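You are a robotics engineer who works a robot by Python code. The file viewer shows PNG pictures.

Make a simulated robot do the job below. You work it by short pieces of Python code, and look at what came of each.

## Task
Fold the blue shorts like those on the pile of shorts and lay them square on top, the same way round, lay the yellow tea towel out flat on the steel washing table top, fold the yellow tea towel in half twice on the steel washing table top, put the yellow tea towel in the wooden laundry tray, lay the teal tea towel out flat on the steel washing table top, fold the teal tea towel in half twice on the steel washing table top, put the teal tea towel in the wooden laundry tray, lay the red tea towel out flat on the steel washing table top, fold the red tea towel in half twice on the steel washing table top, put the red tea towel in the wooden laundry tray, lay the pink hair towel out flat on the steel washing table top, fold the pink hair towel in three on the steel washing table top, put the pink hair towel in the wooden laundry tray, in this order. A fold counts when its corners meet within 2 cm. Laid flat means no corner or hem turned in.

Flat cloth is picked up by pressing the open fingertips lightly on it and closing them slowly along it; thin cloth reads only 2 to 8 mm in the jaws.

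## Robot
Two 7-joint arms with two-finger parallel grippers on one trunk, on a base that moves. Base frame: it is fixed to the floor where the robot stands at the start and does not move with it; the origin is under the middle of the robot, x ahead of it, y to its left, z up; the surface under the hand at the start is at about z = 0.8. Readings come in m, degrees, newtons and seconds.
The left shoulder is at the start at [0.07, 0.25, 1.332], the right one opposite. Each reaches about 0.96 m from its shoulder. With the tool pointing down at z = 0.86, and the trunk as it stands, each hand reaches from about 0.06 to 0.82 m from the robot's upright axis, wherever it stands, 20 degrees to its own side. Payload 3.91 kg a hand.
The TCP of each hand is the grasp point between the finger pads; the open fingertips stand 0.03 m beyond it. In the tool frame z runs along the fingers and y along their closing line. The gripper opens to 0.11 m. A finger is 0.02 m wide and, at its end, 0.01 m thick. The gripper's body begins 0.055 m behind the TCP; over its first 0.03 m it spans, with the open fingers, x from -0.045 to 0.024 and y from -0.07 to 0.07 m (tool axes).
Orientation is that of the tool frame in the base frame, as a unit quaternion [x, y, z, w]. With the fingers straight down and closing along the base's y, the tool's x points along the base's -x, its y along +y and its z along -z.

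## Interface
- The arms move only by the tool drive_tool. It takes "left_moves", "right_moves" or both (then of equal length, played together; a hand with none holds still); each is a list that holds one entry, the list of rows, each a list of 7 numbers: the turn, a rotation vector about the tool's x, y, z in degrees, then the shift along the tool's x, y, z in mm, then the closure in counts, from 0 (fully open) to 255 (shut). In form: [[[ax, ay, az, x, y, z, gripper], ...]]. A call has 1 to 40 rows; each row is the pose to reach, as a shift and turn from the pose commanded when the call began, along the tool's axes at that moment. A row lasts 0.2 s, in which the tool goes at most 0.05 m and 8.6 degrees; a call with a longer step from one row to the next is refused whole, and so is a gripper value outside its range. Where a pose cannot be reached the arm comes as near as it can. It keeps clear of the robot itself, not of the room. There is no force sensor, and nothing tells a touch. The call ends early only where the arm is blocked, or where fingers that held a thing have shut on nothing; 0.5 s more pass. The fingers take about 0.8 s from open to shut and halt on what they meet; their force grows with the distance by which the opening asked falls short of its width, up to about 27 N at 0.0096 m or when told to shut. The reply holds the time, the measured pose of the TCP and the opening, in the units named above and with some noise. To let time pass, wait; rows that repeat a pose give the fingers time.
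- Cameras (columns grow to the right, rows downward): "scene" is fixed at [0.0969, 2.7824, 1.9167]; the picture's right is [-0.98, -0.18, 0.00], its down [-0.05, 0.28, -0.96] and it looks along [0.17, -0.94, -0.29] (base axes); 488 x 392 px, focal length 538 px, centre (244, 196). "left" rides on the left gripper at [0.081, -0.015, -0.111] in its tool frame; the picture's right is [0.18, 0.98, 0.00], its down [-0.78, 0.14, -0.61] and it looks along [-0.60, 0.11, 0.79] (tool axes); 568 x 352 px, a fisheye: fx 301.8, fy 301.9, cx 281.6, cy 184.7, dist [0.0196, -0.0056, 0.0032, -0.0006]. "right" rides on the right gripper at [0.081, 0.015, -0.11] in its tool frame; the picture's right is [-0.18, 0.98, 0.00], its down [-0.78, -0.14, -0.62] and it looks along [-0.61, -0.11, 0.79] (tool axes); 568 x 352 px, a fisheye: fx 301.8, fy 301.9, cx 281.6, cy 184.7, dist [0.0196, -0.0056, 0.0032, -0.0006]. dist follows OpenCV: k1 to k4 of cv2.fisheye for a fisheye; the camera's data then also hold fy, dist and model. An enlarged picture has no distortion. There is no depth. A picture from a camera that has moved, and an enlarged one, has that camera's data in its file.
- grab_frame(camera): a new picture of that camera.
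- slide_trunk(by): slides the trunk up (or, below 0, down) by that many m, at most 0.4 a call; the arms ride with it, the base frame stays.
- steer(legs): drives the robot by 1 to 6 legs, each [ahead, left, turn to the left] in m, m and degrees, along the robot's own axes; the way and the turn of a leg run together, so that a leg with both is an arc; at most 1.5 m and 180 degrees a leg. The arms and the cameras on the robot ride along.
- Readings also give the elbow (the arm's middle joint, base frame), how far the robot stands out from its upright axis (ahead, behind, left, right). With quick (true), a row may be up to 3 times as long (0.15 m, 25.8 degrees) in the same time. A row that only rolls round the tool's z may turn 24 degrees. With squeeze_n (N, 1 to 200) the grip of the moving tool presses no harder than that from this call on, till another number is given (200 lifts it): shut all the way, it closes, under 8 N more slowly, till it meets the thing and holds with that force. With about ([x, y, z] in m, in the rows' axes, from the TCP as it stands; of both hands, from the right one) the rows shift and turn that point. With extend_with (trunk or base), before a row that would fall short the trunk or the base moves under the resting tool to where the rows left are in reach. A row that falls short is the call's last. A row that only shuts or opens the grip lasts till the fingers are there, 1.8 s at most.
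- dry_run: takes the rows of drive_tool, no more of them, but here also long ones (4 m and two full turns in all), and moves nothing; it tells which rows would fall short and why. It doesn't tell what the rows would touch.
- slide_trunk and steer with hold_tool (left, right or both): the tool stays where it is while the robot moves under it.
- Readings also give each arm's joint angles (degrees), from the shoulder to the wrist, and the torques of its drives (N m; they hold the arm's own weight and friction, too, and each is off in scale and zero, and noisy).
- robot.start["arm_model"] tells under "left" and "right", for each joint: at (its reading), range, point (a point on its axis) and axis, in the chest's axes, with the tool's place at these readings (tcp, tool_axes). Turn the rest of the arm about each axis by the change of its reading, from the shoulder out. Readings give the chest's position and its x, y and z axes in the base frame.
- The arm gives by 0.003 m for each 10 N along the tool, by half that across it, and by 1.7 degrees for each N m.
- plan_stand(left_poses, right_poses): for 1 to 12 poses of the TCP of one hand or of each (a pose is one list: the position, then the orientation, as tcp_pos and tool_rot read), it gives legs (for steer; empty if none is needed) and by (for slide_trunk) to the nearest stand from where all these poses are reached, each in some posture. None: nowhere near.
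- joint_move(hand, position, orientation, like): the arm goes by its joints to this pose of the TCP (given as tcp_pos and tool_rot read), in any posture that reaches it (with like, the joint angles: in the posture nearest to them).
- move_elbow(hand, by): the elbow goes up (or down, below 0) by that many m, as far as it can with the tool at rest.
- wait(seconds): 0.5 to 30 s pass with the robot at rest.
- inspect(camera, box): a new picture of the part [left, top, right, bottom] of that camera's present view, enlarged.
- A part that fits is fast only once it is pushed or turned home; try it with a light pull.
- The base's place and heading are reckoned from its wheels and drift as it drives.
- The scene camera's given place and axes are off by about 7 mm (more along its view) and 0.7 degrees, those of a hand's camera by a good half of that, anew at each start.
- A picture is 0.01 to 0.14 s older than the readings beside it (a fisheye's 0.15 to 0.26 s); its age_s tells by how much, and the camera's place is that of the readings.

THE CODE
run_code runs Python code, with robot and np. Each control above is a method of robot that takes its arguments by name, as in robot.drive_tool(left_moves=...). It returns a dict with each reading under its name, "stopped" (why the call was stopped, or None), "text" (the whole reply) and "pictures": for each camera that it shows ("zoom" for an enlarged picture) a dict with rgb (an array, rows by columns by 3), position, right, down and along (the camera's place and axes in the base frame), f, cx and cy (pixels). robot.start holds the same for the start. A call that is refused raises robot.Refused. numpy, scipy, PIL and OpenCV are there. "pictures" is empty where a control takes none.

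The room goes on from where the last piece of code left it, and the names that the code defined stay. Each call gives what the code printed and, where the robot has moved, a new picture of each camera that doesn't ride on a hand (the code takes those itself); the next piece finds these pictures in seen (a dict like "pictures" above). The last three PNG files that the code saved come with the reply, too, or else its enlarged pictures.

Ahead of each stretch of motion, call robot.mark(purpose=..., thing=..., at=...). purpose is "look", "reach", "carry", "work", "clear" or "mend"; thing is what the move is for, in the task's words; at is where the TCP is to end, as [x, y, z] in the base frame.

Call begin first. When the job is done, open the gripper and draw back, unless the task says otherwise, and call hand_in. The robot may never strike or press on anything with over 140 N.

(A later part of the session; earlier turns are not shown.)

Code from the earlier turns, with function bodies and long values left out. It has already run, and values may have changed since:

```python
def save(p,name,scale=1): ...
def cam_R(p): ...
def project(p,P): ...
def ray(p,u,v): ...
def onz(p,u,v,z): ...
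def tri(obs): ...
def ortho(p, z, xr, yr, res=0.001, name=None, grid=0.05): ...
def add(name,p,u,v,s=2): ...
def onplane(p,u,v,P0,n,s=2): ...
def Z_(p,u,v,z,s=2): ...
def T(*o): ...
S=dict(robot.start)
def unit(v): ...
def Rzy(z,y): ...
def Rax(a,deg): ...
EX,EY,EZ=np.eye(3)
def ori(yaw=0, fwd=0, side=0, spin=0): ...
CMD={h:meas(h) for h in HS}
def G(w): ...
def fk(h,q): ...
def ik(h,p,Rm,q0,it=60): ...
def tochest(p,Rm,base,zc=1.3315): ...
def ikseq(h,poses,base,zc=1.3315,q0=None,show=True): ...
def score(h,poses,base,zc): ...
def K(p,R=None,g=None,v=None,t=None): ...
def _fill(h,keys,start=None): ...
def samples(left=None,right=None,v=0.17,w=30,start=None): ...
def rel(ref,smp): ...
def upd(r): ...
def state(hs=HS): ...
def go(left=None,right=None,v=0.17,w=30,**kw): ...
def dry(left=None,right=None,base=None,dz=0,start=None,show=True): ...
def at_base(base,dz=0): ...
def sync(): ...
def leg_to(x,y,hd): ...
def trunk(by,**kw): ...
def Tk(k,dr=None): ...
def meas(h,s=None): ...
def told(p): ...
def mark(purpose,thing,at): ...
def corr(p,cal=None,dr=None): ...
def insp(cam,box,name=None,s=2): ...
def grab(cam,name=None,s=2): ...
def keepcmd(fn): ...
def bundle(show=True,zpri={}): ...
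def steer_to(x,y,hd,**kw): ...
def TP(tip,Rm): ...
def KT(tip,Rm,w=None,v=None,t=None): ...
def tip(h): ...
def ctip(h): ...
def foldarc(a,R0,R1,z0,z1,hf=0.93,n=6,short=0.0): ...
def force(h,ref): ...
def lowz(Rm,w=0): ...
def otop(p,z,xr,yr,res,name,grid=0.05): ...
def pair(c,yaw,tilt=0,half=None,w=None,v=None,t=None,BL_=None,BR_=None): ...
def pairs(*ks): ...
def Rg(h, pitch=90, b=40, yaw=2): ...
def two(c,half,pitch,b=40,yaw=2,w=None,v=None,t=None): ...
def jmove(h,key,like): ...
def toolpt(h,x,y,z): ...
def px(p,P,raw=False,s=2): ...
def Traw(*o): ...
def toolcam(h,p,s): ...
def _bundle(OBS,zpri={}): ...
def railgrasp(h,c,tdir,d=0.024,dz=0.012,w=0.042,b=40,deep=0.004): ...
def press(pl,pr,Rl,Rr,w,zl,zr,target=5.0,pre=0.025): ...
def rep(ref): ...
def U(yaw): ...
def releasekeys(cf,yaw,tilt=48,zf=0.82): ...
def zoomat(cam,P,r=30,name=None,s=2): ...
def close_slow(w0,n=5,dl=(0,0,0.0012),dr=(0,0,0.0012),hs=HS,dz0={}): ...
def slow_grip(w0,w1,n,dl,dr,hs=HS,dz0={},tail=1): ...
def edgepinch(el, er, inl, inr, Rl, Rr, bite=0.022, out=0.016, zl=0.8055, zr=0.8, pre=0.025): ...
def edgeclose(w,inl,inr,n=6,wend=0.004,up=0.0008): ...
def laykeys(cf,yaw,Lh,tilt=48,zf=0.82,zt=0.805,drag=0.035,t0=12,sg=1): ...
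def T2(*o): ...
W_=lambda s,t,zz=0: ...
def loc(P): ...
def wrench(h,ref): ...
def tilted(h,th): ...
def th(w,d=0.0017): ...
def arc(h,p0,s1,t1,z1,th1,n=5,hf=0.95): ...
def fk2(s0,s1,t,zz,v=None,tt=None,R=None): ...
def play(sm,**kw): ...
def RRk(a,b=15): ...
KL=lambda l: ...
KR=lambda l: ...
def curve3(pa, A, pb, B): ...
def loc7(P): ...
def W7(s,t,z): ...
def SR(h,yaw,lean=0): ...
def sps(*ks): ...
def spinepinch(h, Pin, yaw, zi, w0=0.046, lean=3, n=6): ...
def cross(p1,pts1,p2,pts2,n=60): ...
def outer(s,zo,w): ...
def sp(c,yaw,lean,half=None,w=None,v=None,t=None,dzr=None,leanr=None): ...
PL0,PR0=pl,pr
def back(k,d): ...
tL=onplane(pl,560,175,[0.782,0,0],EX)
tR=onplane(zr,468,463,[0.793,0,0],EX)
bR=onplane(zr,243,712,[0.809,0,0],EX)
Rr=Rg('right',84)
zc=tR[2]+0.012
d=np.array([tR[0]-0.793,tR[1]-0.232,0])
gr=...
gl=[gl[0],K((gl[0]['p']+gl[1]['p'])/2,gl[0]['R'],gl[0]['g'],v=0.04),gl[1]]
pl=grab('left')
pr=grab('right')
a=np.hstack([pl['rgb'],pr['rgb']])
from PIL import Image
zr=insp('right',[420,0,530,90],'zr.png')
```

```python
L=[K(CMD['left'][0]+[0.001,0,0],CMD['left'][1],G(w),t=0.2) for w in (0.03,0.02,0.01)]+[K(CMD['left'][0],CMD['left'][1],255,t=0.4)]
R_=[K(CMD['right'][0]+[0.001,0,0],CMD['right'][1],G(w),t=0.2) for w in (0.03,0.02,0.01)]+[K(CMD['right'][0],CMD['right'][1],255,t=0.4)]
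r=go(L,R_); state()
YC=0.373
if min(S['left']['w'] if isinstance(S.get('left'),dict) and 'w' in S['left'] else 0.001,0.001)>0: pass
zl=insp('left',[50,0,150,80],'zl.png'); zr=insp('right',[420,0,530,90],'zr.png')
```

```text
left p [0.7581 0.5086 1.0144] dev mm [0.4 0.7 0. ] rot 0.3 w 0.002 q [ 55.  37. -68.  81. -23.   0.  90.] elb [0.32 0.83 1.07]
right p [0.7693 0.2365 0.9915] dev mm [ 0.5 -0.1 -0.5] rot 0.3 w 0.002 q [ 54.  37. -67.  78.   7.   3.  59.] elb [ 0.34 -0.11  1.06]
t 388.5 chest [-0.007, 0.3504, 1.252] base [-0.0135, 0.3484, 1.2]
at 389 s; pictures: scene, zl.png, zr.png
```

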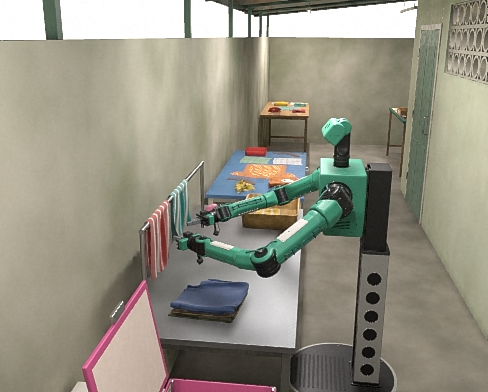

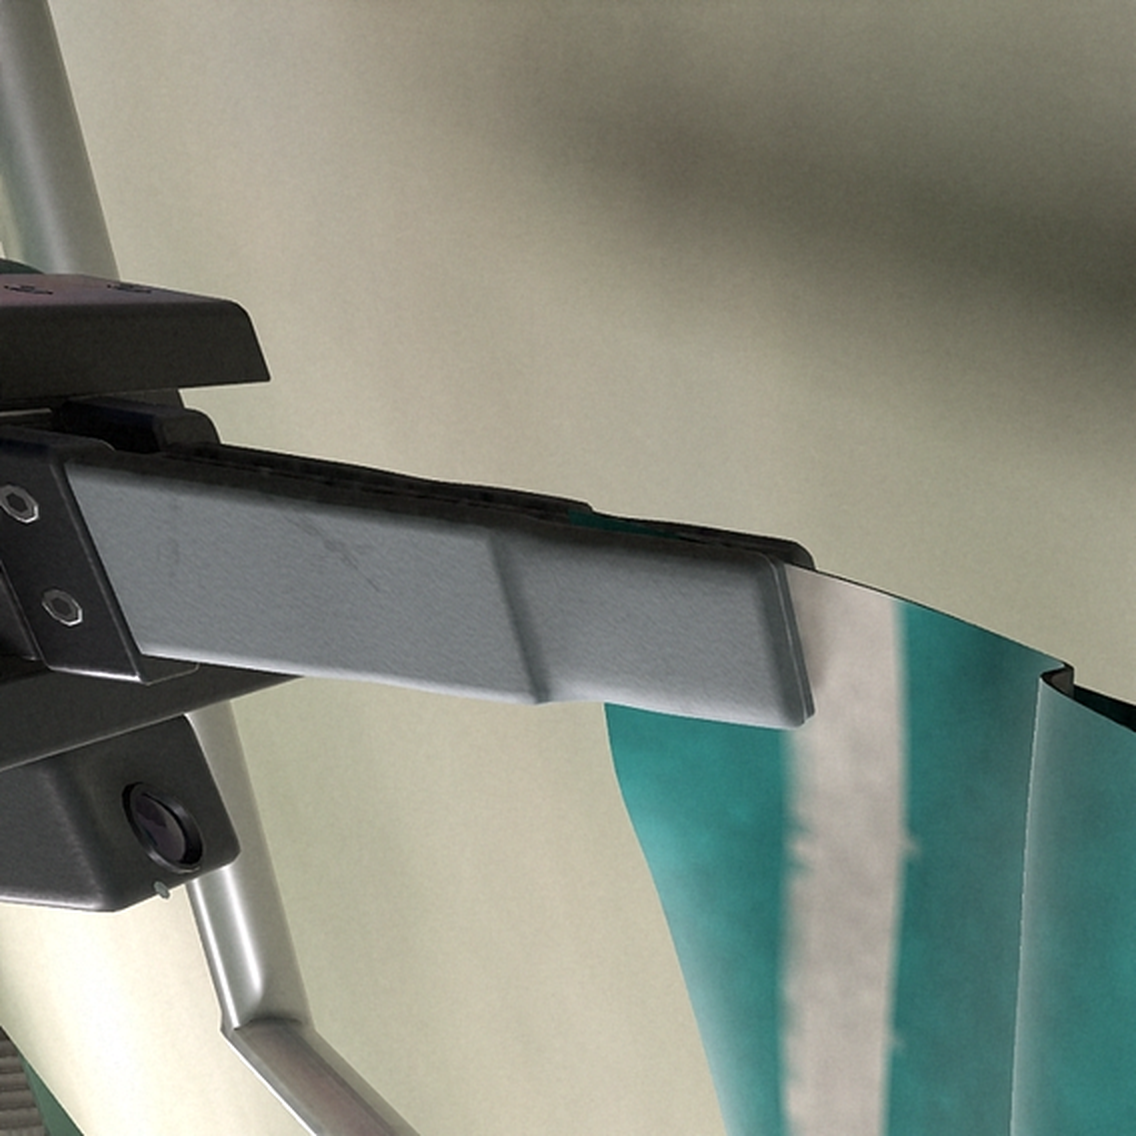

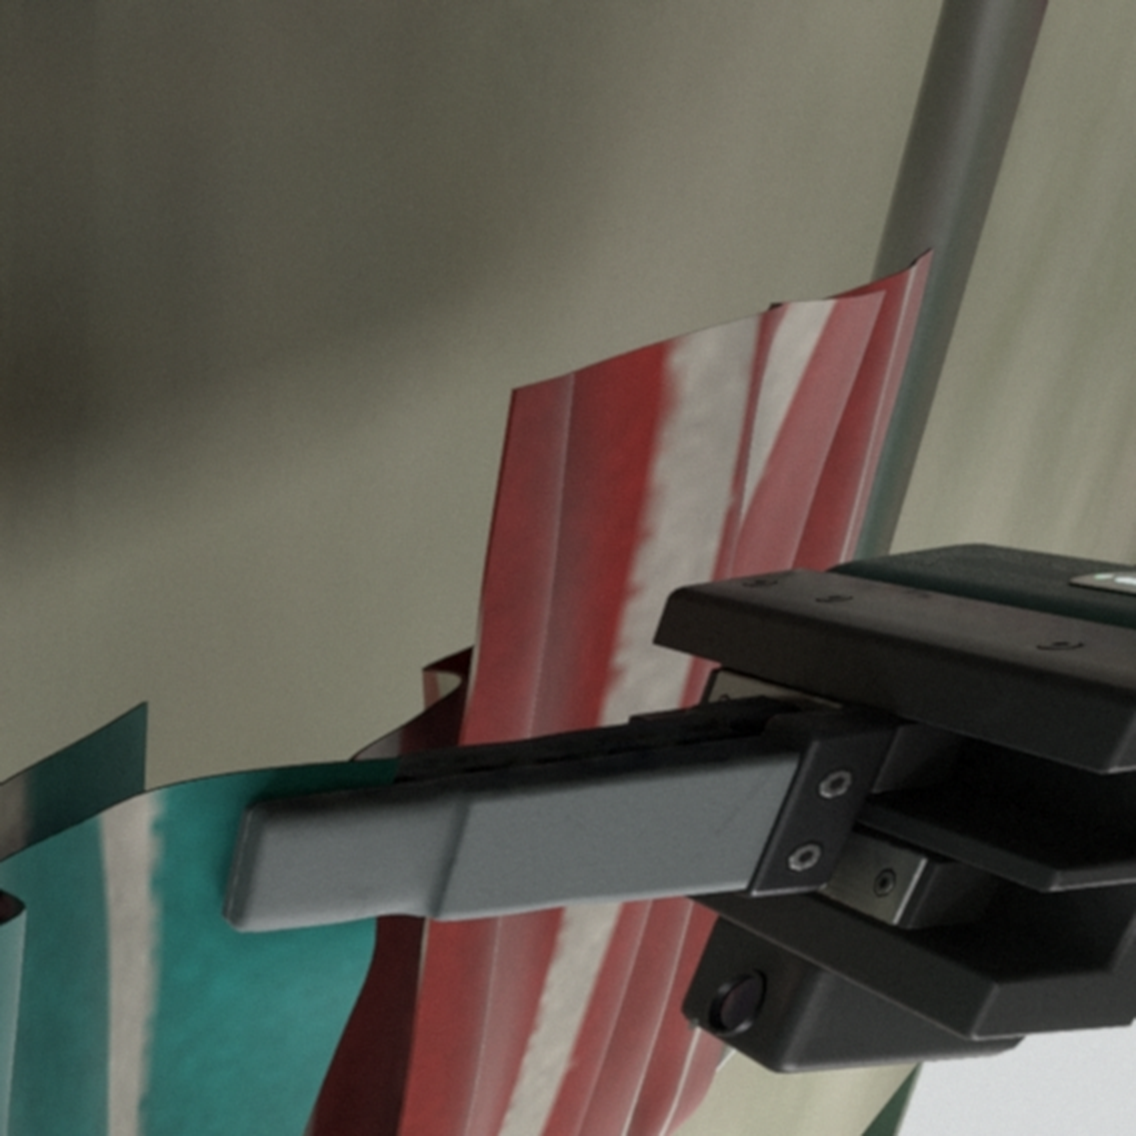

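```python
YL=0.335
seq=[two([0.73,YC,1.015],0.119,78,44),two([0.61,YC,1.15],0.121,55,48),two([0.50,YC-0.01,1.33],0.121,35,50),two([0.41,YC-0.025,1.40],0.121,25,50)]
mark('carry','teal tea towel',[0.41,0.47,1.43])
r=go(*sps(*seq)); state()
pl=grab('left','l.png'); pr=grab('right','r.png'); zs=insp('scene',[150,120,310,280],'zs.png')
```

```text
left p [0.3966 0.491  1.4178] dev mm [-0.2 -0.6  0.3] rot 0.4 w 0.002 q [ 98.  52. -47. 122. 114. -74.  70.] elb [0.3  0.92 1.3 ]
right p [0.407  0.203  1.4168] dev mm [ 0.2 -0.9 -0.7] rot 0.2 w 0.002 q [ 96.  58. -46. 121. 119. -74.  64.] elb [ 0.29 -0.22  1.29]
t 395.3 chest [-0.0086, 0.3497, 1.253] base [-0.0135, 0.3484, 1.2]
at 398 s; pictures: scene, l.png, r.png, zs.png
```

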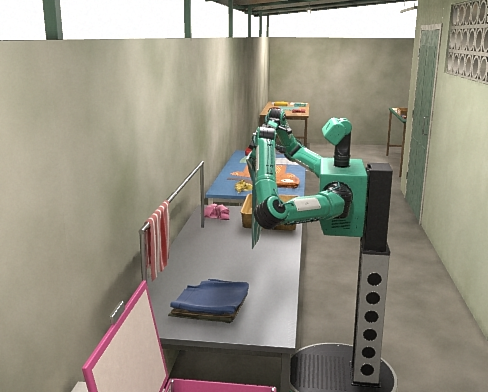

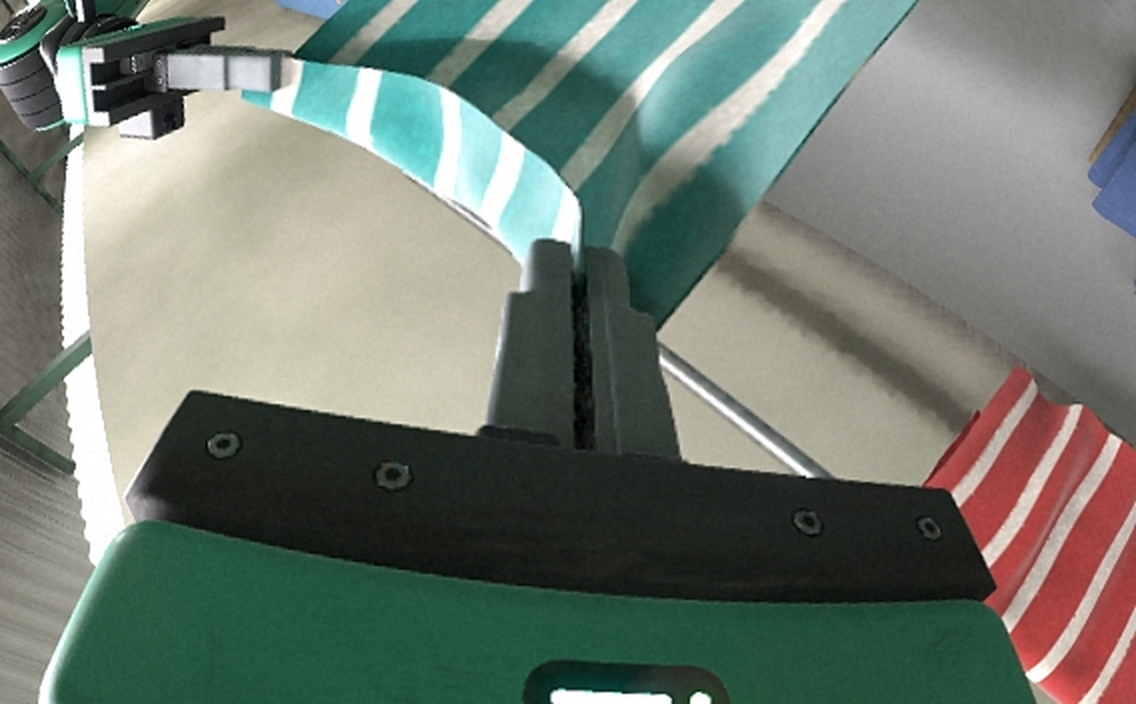

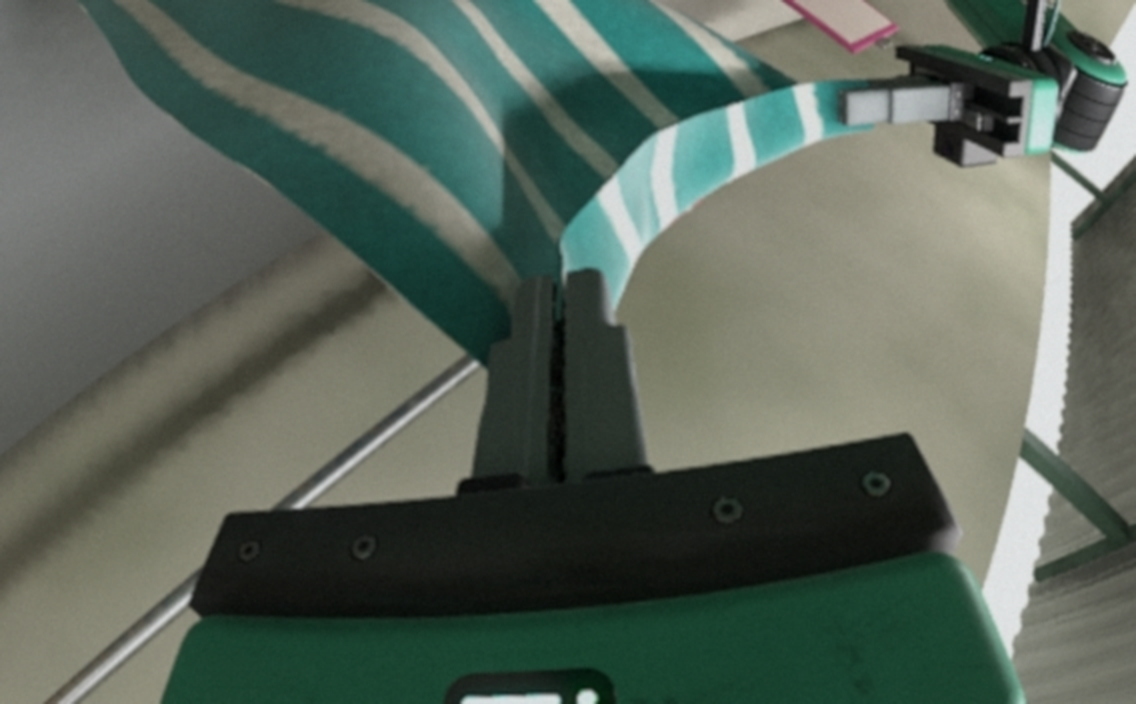

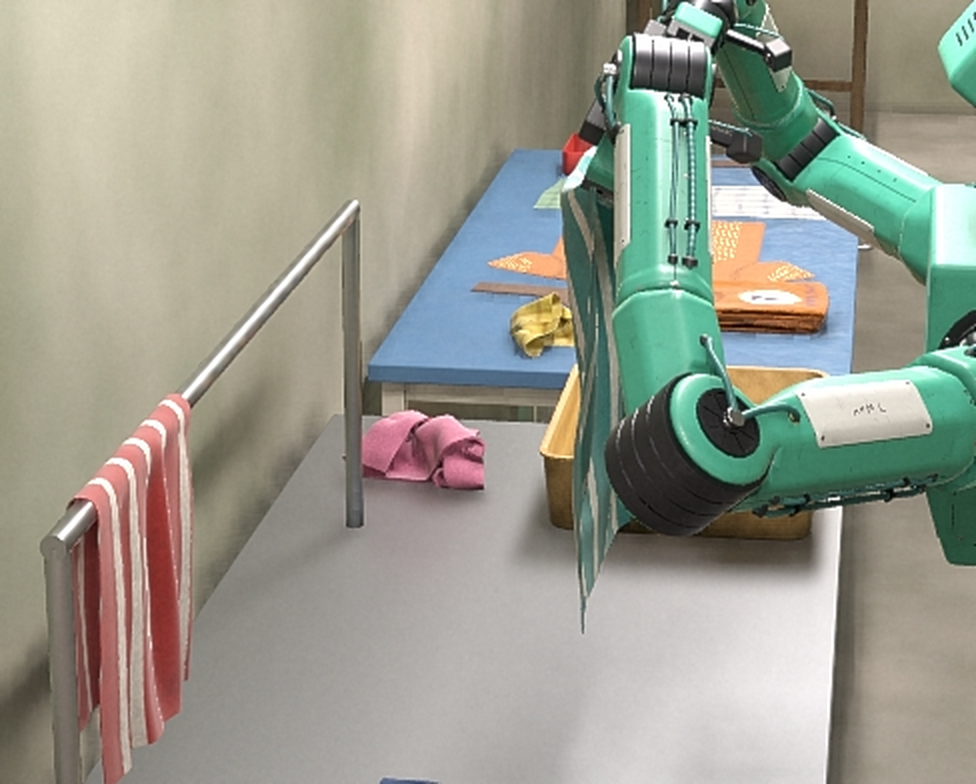

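```python
EY=np.array([0,1.,0])
print(onplane(zs,583,632,[0,0.50,0],EY))
YL=0.33
seq2=[two([0.60,YL+0.005,1.34],0.121,28,50),two([0.725,YL,1.255],0.121,30,50),two([0.705,YL,1.215],0.121,30,50),two([0.63,YL,1.16],0.121,27,50),two([0.48,YL-0.005,1.02],0.121,15,48),two([0.33,YL-0.01,0.87],0.121,4,46),two([0.272,YL-0.012,0.822],0.121,0,45)]
r=dry(*sps(*seq2)); print(r['text'][:300])
```

```text
[0.4357 0.5    0.9765]
29 rows: every row is in reach
every row is in reach
at 401 s; pictures: scene
```

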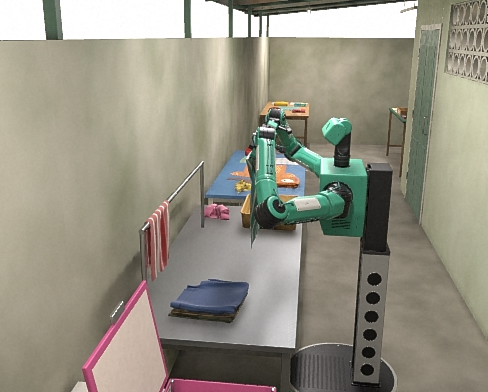

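```python
mark('work','teal tea towel',[0.272,0.46,0.843])
r=go(*sps(*seq2)); state()
pl=grab('left','l.png'); pr=grab('right','r.png'); zs=insp('scene',[180,220,310,300],'zs.png')
```

```text
left p [0.2664 0.4598 0.8435] dev mm [-0.6 -0.4  0.3] rot 0.2 w 0.002 q [ 31.  58. -81. 131.  57. -37.  66.] elb [0.16 0.93 1.06]
right p [0.2766 0.1743 0.8436] dev mm [-0.4 -1.5  0.4] rot 0.2 w 0.002 q [ 31.  72. -80. 130.  79. -30.  41.] elb [ 0.15 -0.27  1.13]
t 406.9 chest [-0.01, 0.3501, 1.2525] base [-0.0135, 0.3484, 1.2]
at 407 s; pictures: scene, l.png, r.png, zs.png
```

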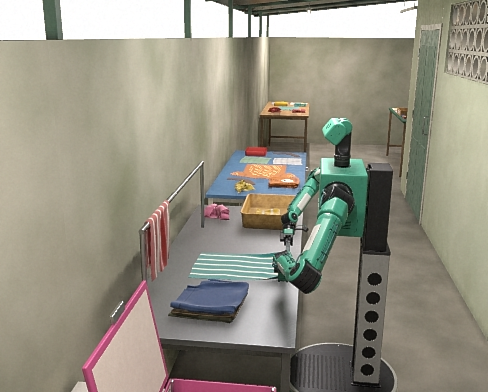

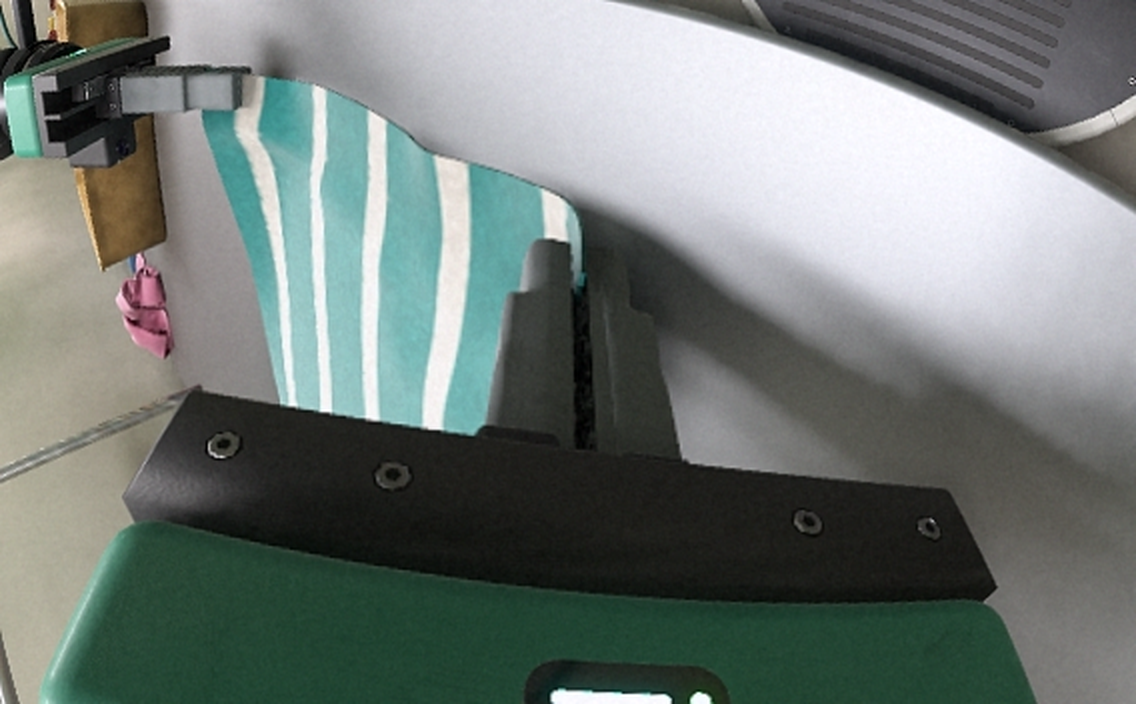

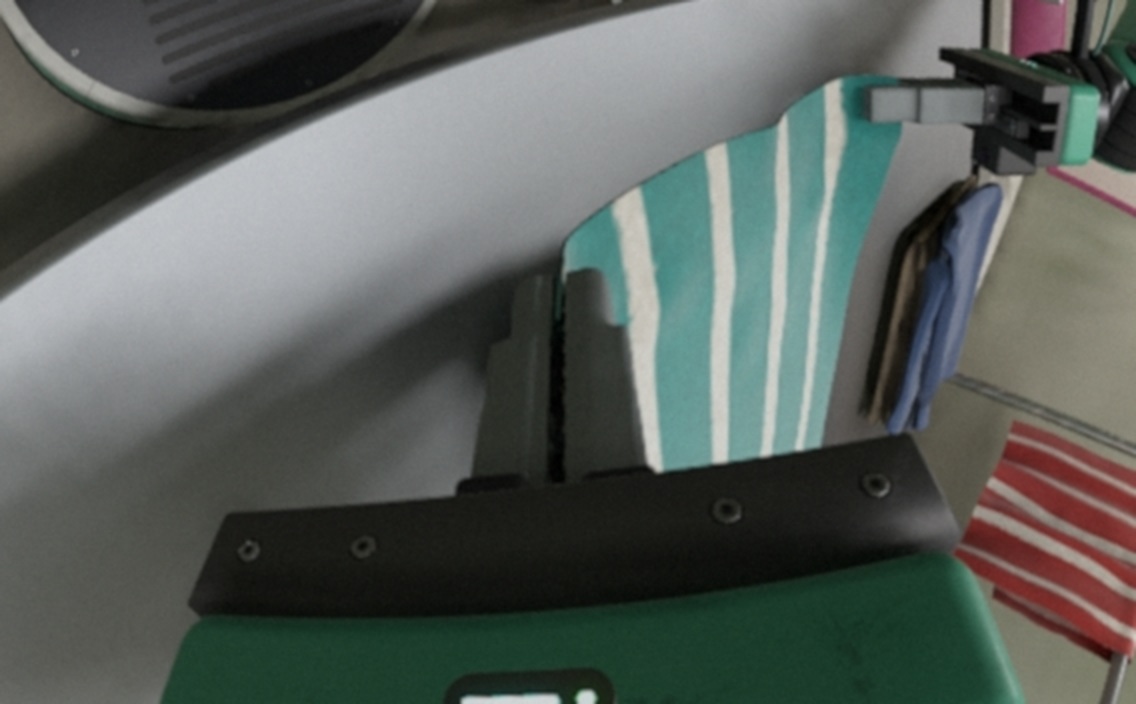

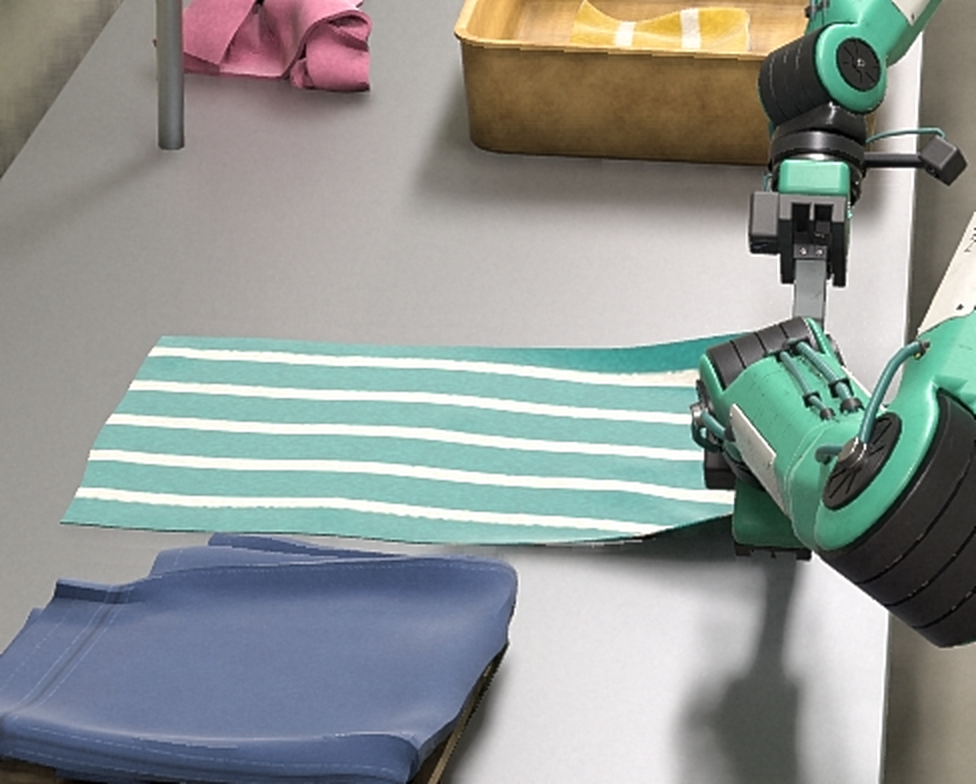

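```python
Y0=YL-0.012
mark('clear','teal tea towel',[0.30,Y0+0.19,0.94])
ks=[two([0.272,Y0,0.827],0.127,0,45,w=0.02,t=0.6),two([0.272,Y0,0.838],0.168,0,42,w=0.03),two([0.30,Y0,0.91],0.175,0,25)]
r=go(*sps(*ks))
mark('reach','teal tea towel',[0.49,Y0+0.14,0.97])
ks=[sp([0.48,Y0+0.006,0.945],2,0,half=0.135,w=0.046,dzr=-0.005)]
r=go(*sps(*ks),w=45); state()
pl=grab('left','l.png'); pr=grab('right','r.png'); zs=insp('scene',[180,220,310,300],'zs.png')
```

```text
left p [0.4758 0.4587 0.9741] dev mm [ 0.6 -0.2 -0.9] rot 0.2 w 0.046 q [ 74.  32. -85. 111.  76. -92. -12.] elb [0.38 0.81 1.16]
right p [0.4854 0.1889 0.9691] dev mm [ 0.6 -0.2 -0.9] rot 0.3 w 0.0449 q [ 68.  44. -78. 115.  75. -94. -22.] elb [ 0.35 -0.16  1.15]
t 413.1 chest [-0.0076, 0.3499, 1.2509] base [-0.0135, 0.3484, 1.2]
at 413 s; pictures: scene, l.png, r.png, zs.png
```

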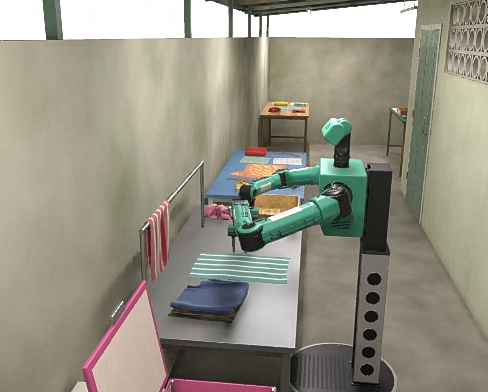

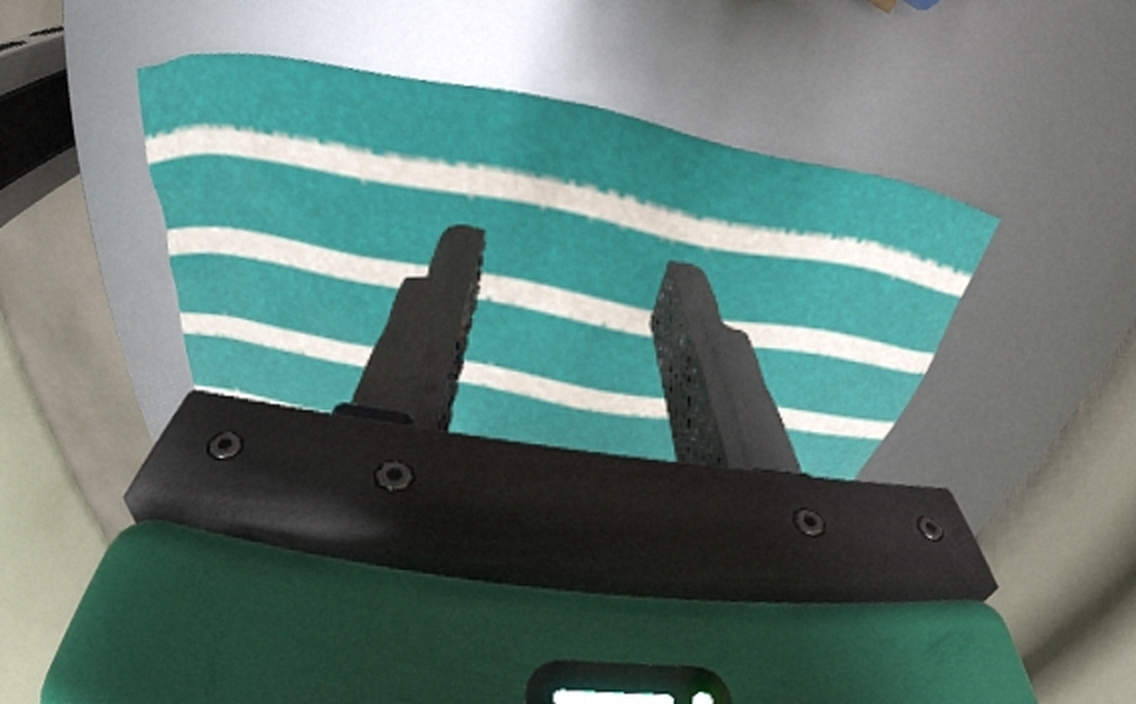

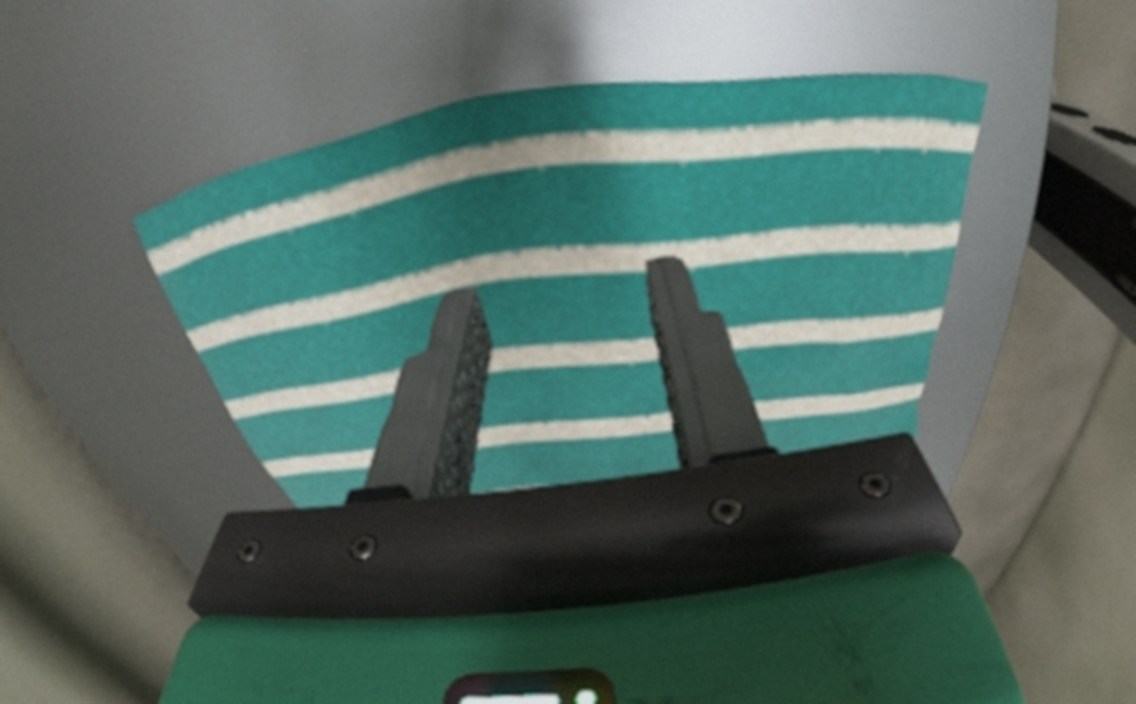

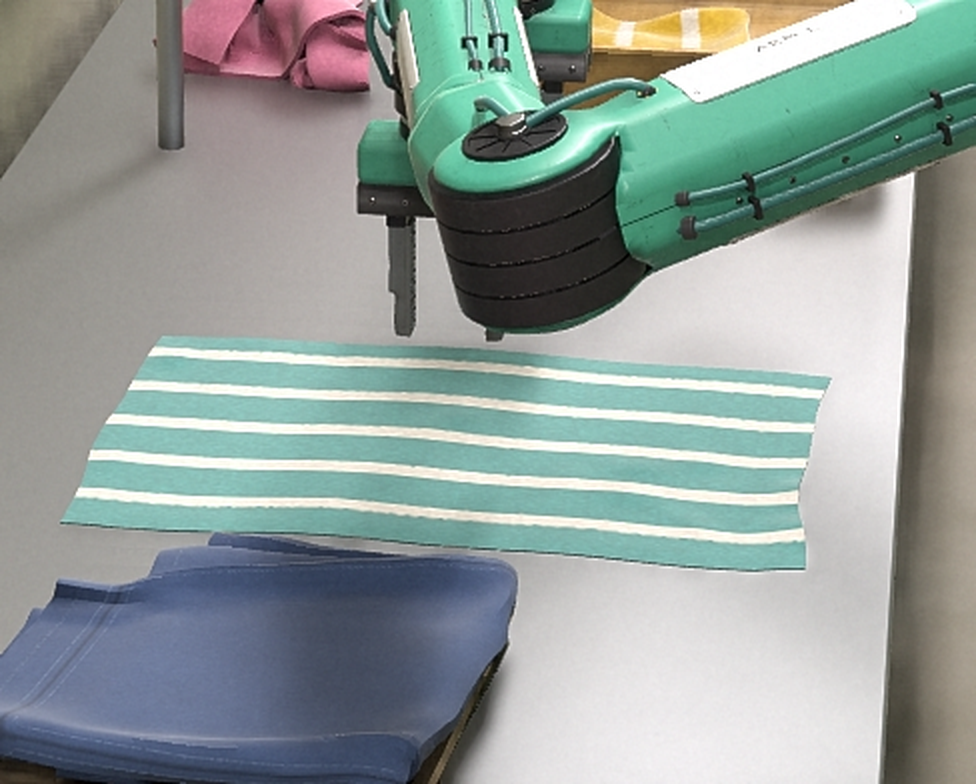

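```python
NL=Z_(pl,138,69,0.808); FL=Z_(pl,1001,220,0.807); FR=Z_(pr,133,219,0.802); NR=Z_(pr,988,84,0.802)
print(NL,FL,FR,NR)
print('len',np.linalg.norm(NL-FL),np.linalg.norm(NR-FR),'wid',np.linalg.norm((NL-NR)[:2]),np.linalg.norm((FL-FR)[:2]))
for n,a,p,b in [('NL',(138,69),pl,(806,569)),('FL',(1001,220),pl,(61,522)),('FR',(133,219),pr,(161,336)),('NR',(988,84),pr,(831,378))]:
    print(n,T((p,*a),(zs,*b)),np.round(Z_(zs,*b,0.804),4))
otop(pl,0.807,(0.2,0.76),(0.12,0.54),0.0006,'o1.png'); otop(pr,0.802,(0.2,0.76),(0.12,0.54),0.0006,'o2.png'); otop(zs,0.804,(0.2,0.76),(0.12,0.54),0.0006,'o3.png')
```

```text
[0.251  0.4661 0.808 ] [0.7248 0.4837 0.807 ] [0.7386 0.1722 0.802 ] [0.2614 0.1623 0.802 ]
len 0.47414398404045727 0.4773194243139633 wid 0.30395216116184093 0.31184816746475497
NL (array([0.2549, 0.4681, 0.804 ]), [0.0059, 0.0059]) [0.2586 0.4777 0.804 ]
FL (array([0.7343, 0.4819, 0.8014]), [0.003, 0.003]) [0.7361 0.4825 0.804 ]
FR (array([0.742 , 0.1722, 0.8026]), [0.0029, 0.0029]) [0.7445 0.1707 0.804 ]
NR (array([0.2642, 0.1629, 0.8013]), [0.0027, 0.0027]) [0.2657 0.1735 0.804 ]
at 413 s; pictures: o1.png, o2.png, o3.png
```

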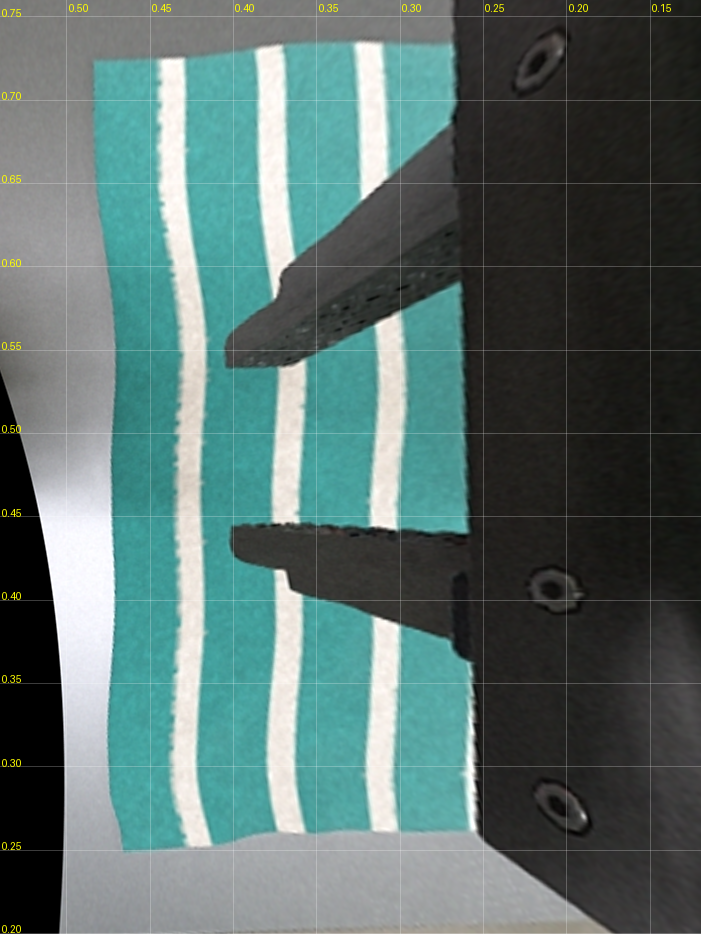

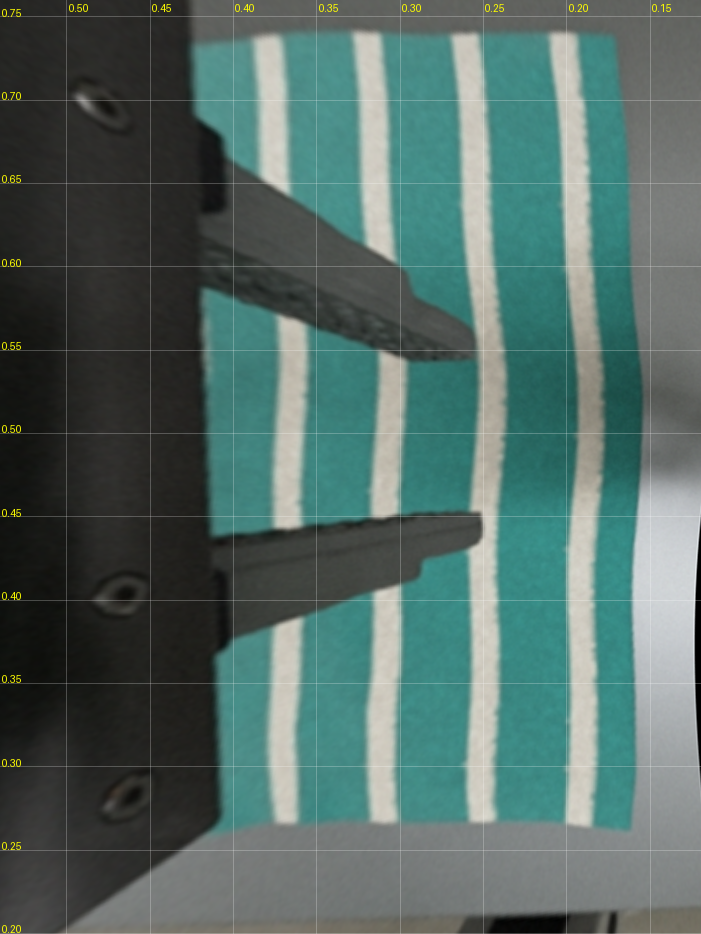

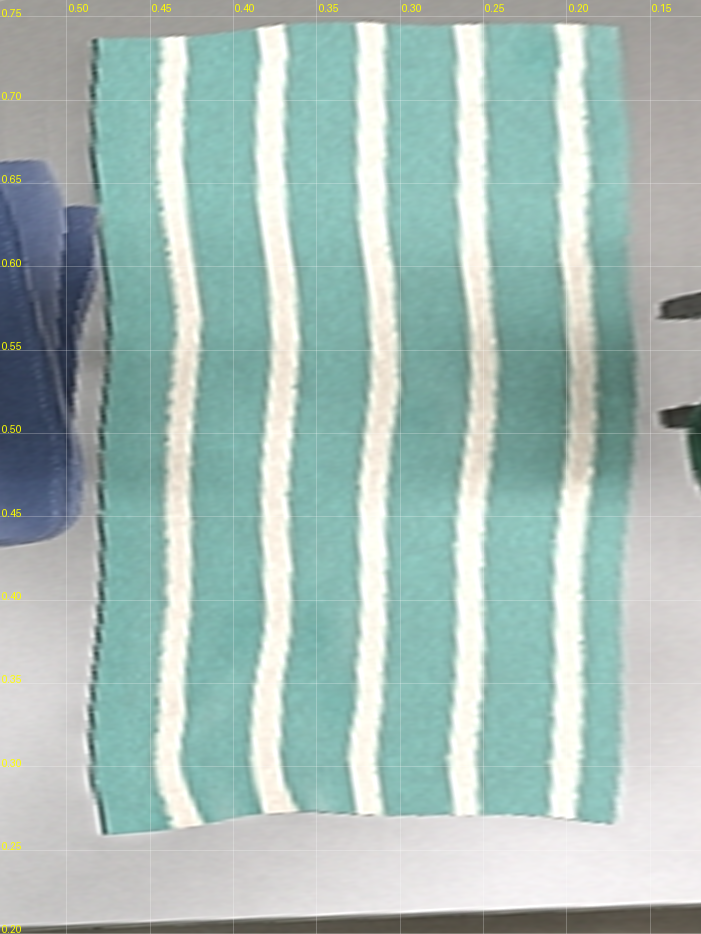

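```python
lk=laykeys(np.array([0.38,0.30,0]),2,0.224)
def showk(ks):
    for a,b in zip(*ks) if isinstance(ks,tuple) else ks:
        ta=a['p']+a['R'][:,2]*0.03; tb=b['p']+b['R'][:,2]*0.03
        print(np.round((ta+tb)/2,3),'half',round(np.linalg.norm(ta-tb)/2,3),'dz',round(tb[2]-ta[2],4),'lean',round(np.degrees(np.arccos(-a['R'][2,2])),1),a['g'],a['v'],a['t'])
print(type(lk),len(lk)); showk(lk)
rk=releasekeys(np.array([0.38,0.30,0]),2); showk(rk)
```

```text
<class 'list'> 6
[0.654 0.31  1.049] half 0.133 dz 0.0 lean 12.0 None None None
[0.629 0.309 1.019] half 0.133 dz 0.0 lean 15.0 None 0.08 None
[0.584 0.307 0.994] half 0.133 dz 0.0 lean 20.0 None 0.1 None
[0.494 0.304 0.907] half 0.133 dz 0.0 lean 34.0 None None None
[0.408 0.301 0.834] half 0.133 dz 0.0 lean 46.0 None None None
[0.38 0.3  0.82] half 0.133 dz 0.0 lean 48.0 None 0.07 None
[0.377 0.3   0.826] half 0.133 dz 0.0 lean 48.0 208.63636363636363 None 0.6
[0.34  0.299 0.84 ] half 0.133 dz 0.0 lean 46.0 185.45454545454547 0.07 None
at 413 s; pictures: none, as the robot has not moved
```

```python
C1=np.array([0.4964,0.314,0]); YW1=2.6; HF=0.136; DZ=-0.006
def c_(c,z,d=0,yaw=0): return np.array([c[0],c[1],z])+U(yaw)*d
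ks=[sp(c_(C1,0.83),YW1,0,w=0.048),sp(c_(C1,0.812),YW1,0,t=0.4),sp(c_(C1,0.8045),YW1,0,t=0.4)]
mark('reach','teal tea towel',[0.49,0.45,0.835])
r=go(*sps(*ks)); state()
```

```text
left p [0.4906 0.4493 0.8369] dev mm [ 0.4 -0.5  2.4] rot 0.5 w 0.0476 q [ 65.  28. -92. 100.  65. -80. -16.] elb [0.37 0.78 1.1 ]
right p [0.503  0.1777 0.832 ] dev mm [ 0.5 -0.4  3.5] rot 0.4 w 0.048 q [ 59.  42. -84. 103.  63. -81. -29.] elb [ 0.34 -0.14  1.09]
t 415.5 chest [-0.0097, 0.3499, 1.252] base [-0.0135, 0.3484, 1.2]
at 416 s; pictures: scene
```

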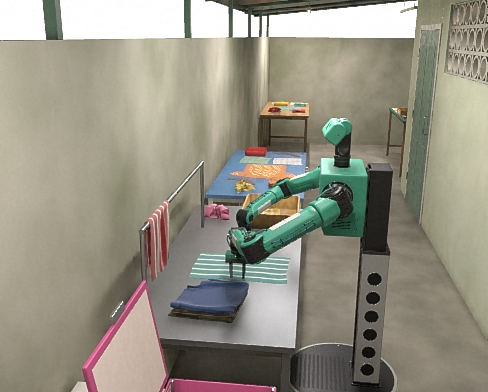

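```python
r=close_slow(0.048); print(type(r)); state()
pl=grab('left','l.png'); pr=grab('right','r.png')
```

```text
<class 'bool'>
left p [0.4905 0.4492 0.8369] dev mm [ 0.3 -0.6  1.2] rot 0.4 w 0.0031 q [ 65.  29. -92. 100.  65. -80. -15.] elb [0.37 0.78 1.1 ]
right p [0.5034 0.178  0.8321] dev mm [ 0.9 -0.1  2.4] rot 0.4 w 0.0055 q [ 59.  42. -84. 104.  63. -81. -29.] elb [ 0.34 -0.14  1.09]
t 432.1 chest [-0.0092, 0.35, 1.2519] base [-0.0135, 0.3484, 1.2]
at 432 s; pictures: scene, l.png, r.png
```

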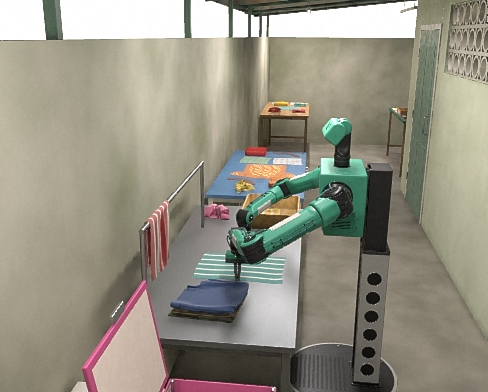

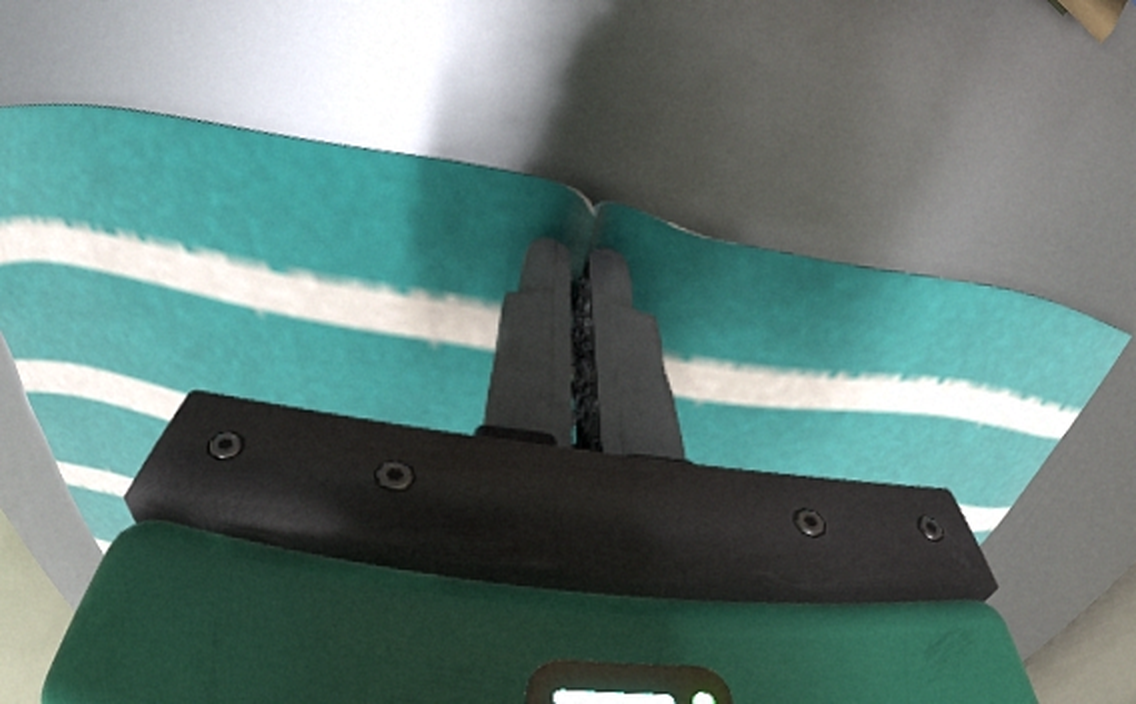

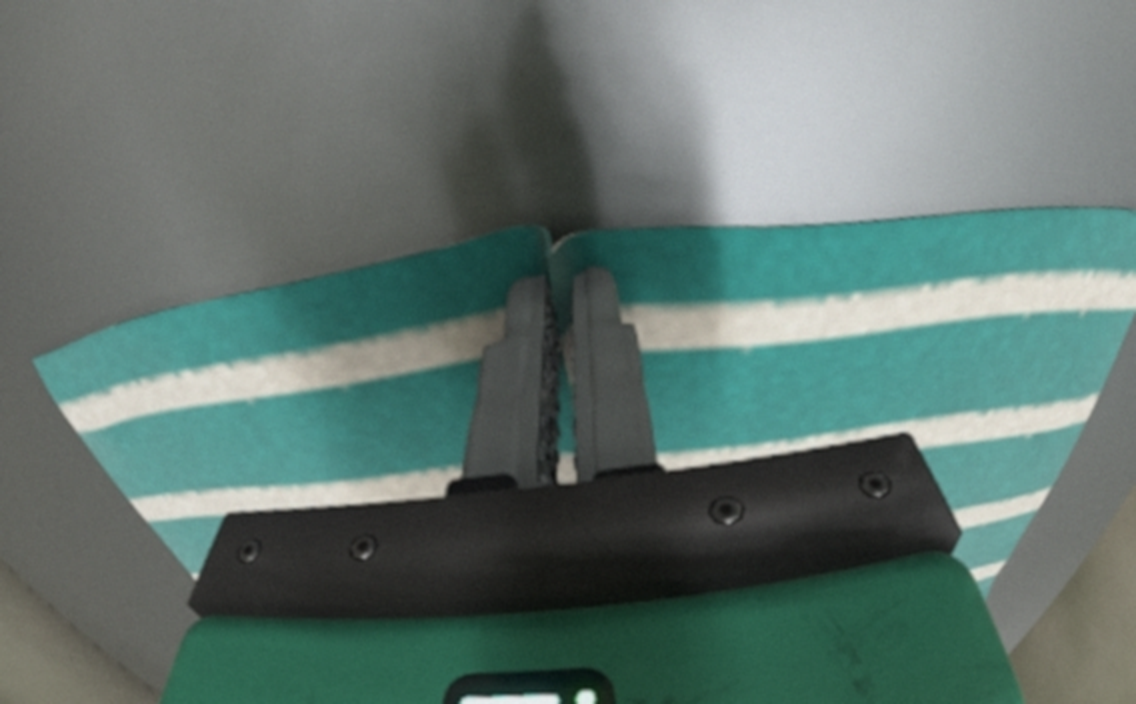

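```python
zs2=insp('scene',[180,220,310,300],'zs.png'); zl=insp('left',[255,70,335,150],'zl.png'); zr=insp('right',[240,80,320,160],'zr.png')
print(Z_(pl,1131,338,0.807)-FL, Z_(pr,33,361,0.802)-FR)
otop(zs2,0.804,(0.2,0.76),(0.12,0.54),0.0006,'o3.png')
```

```text
[-0.0183 -0.0015  0.    ] [-0.0205 -0.0016  0.    ]
at 432 s; pictures: zl.png, zr.png, o3.png
```

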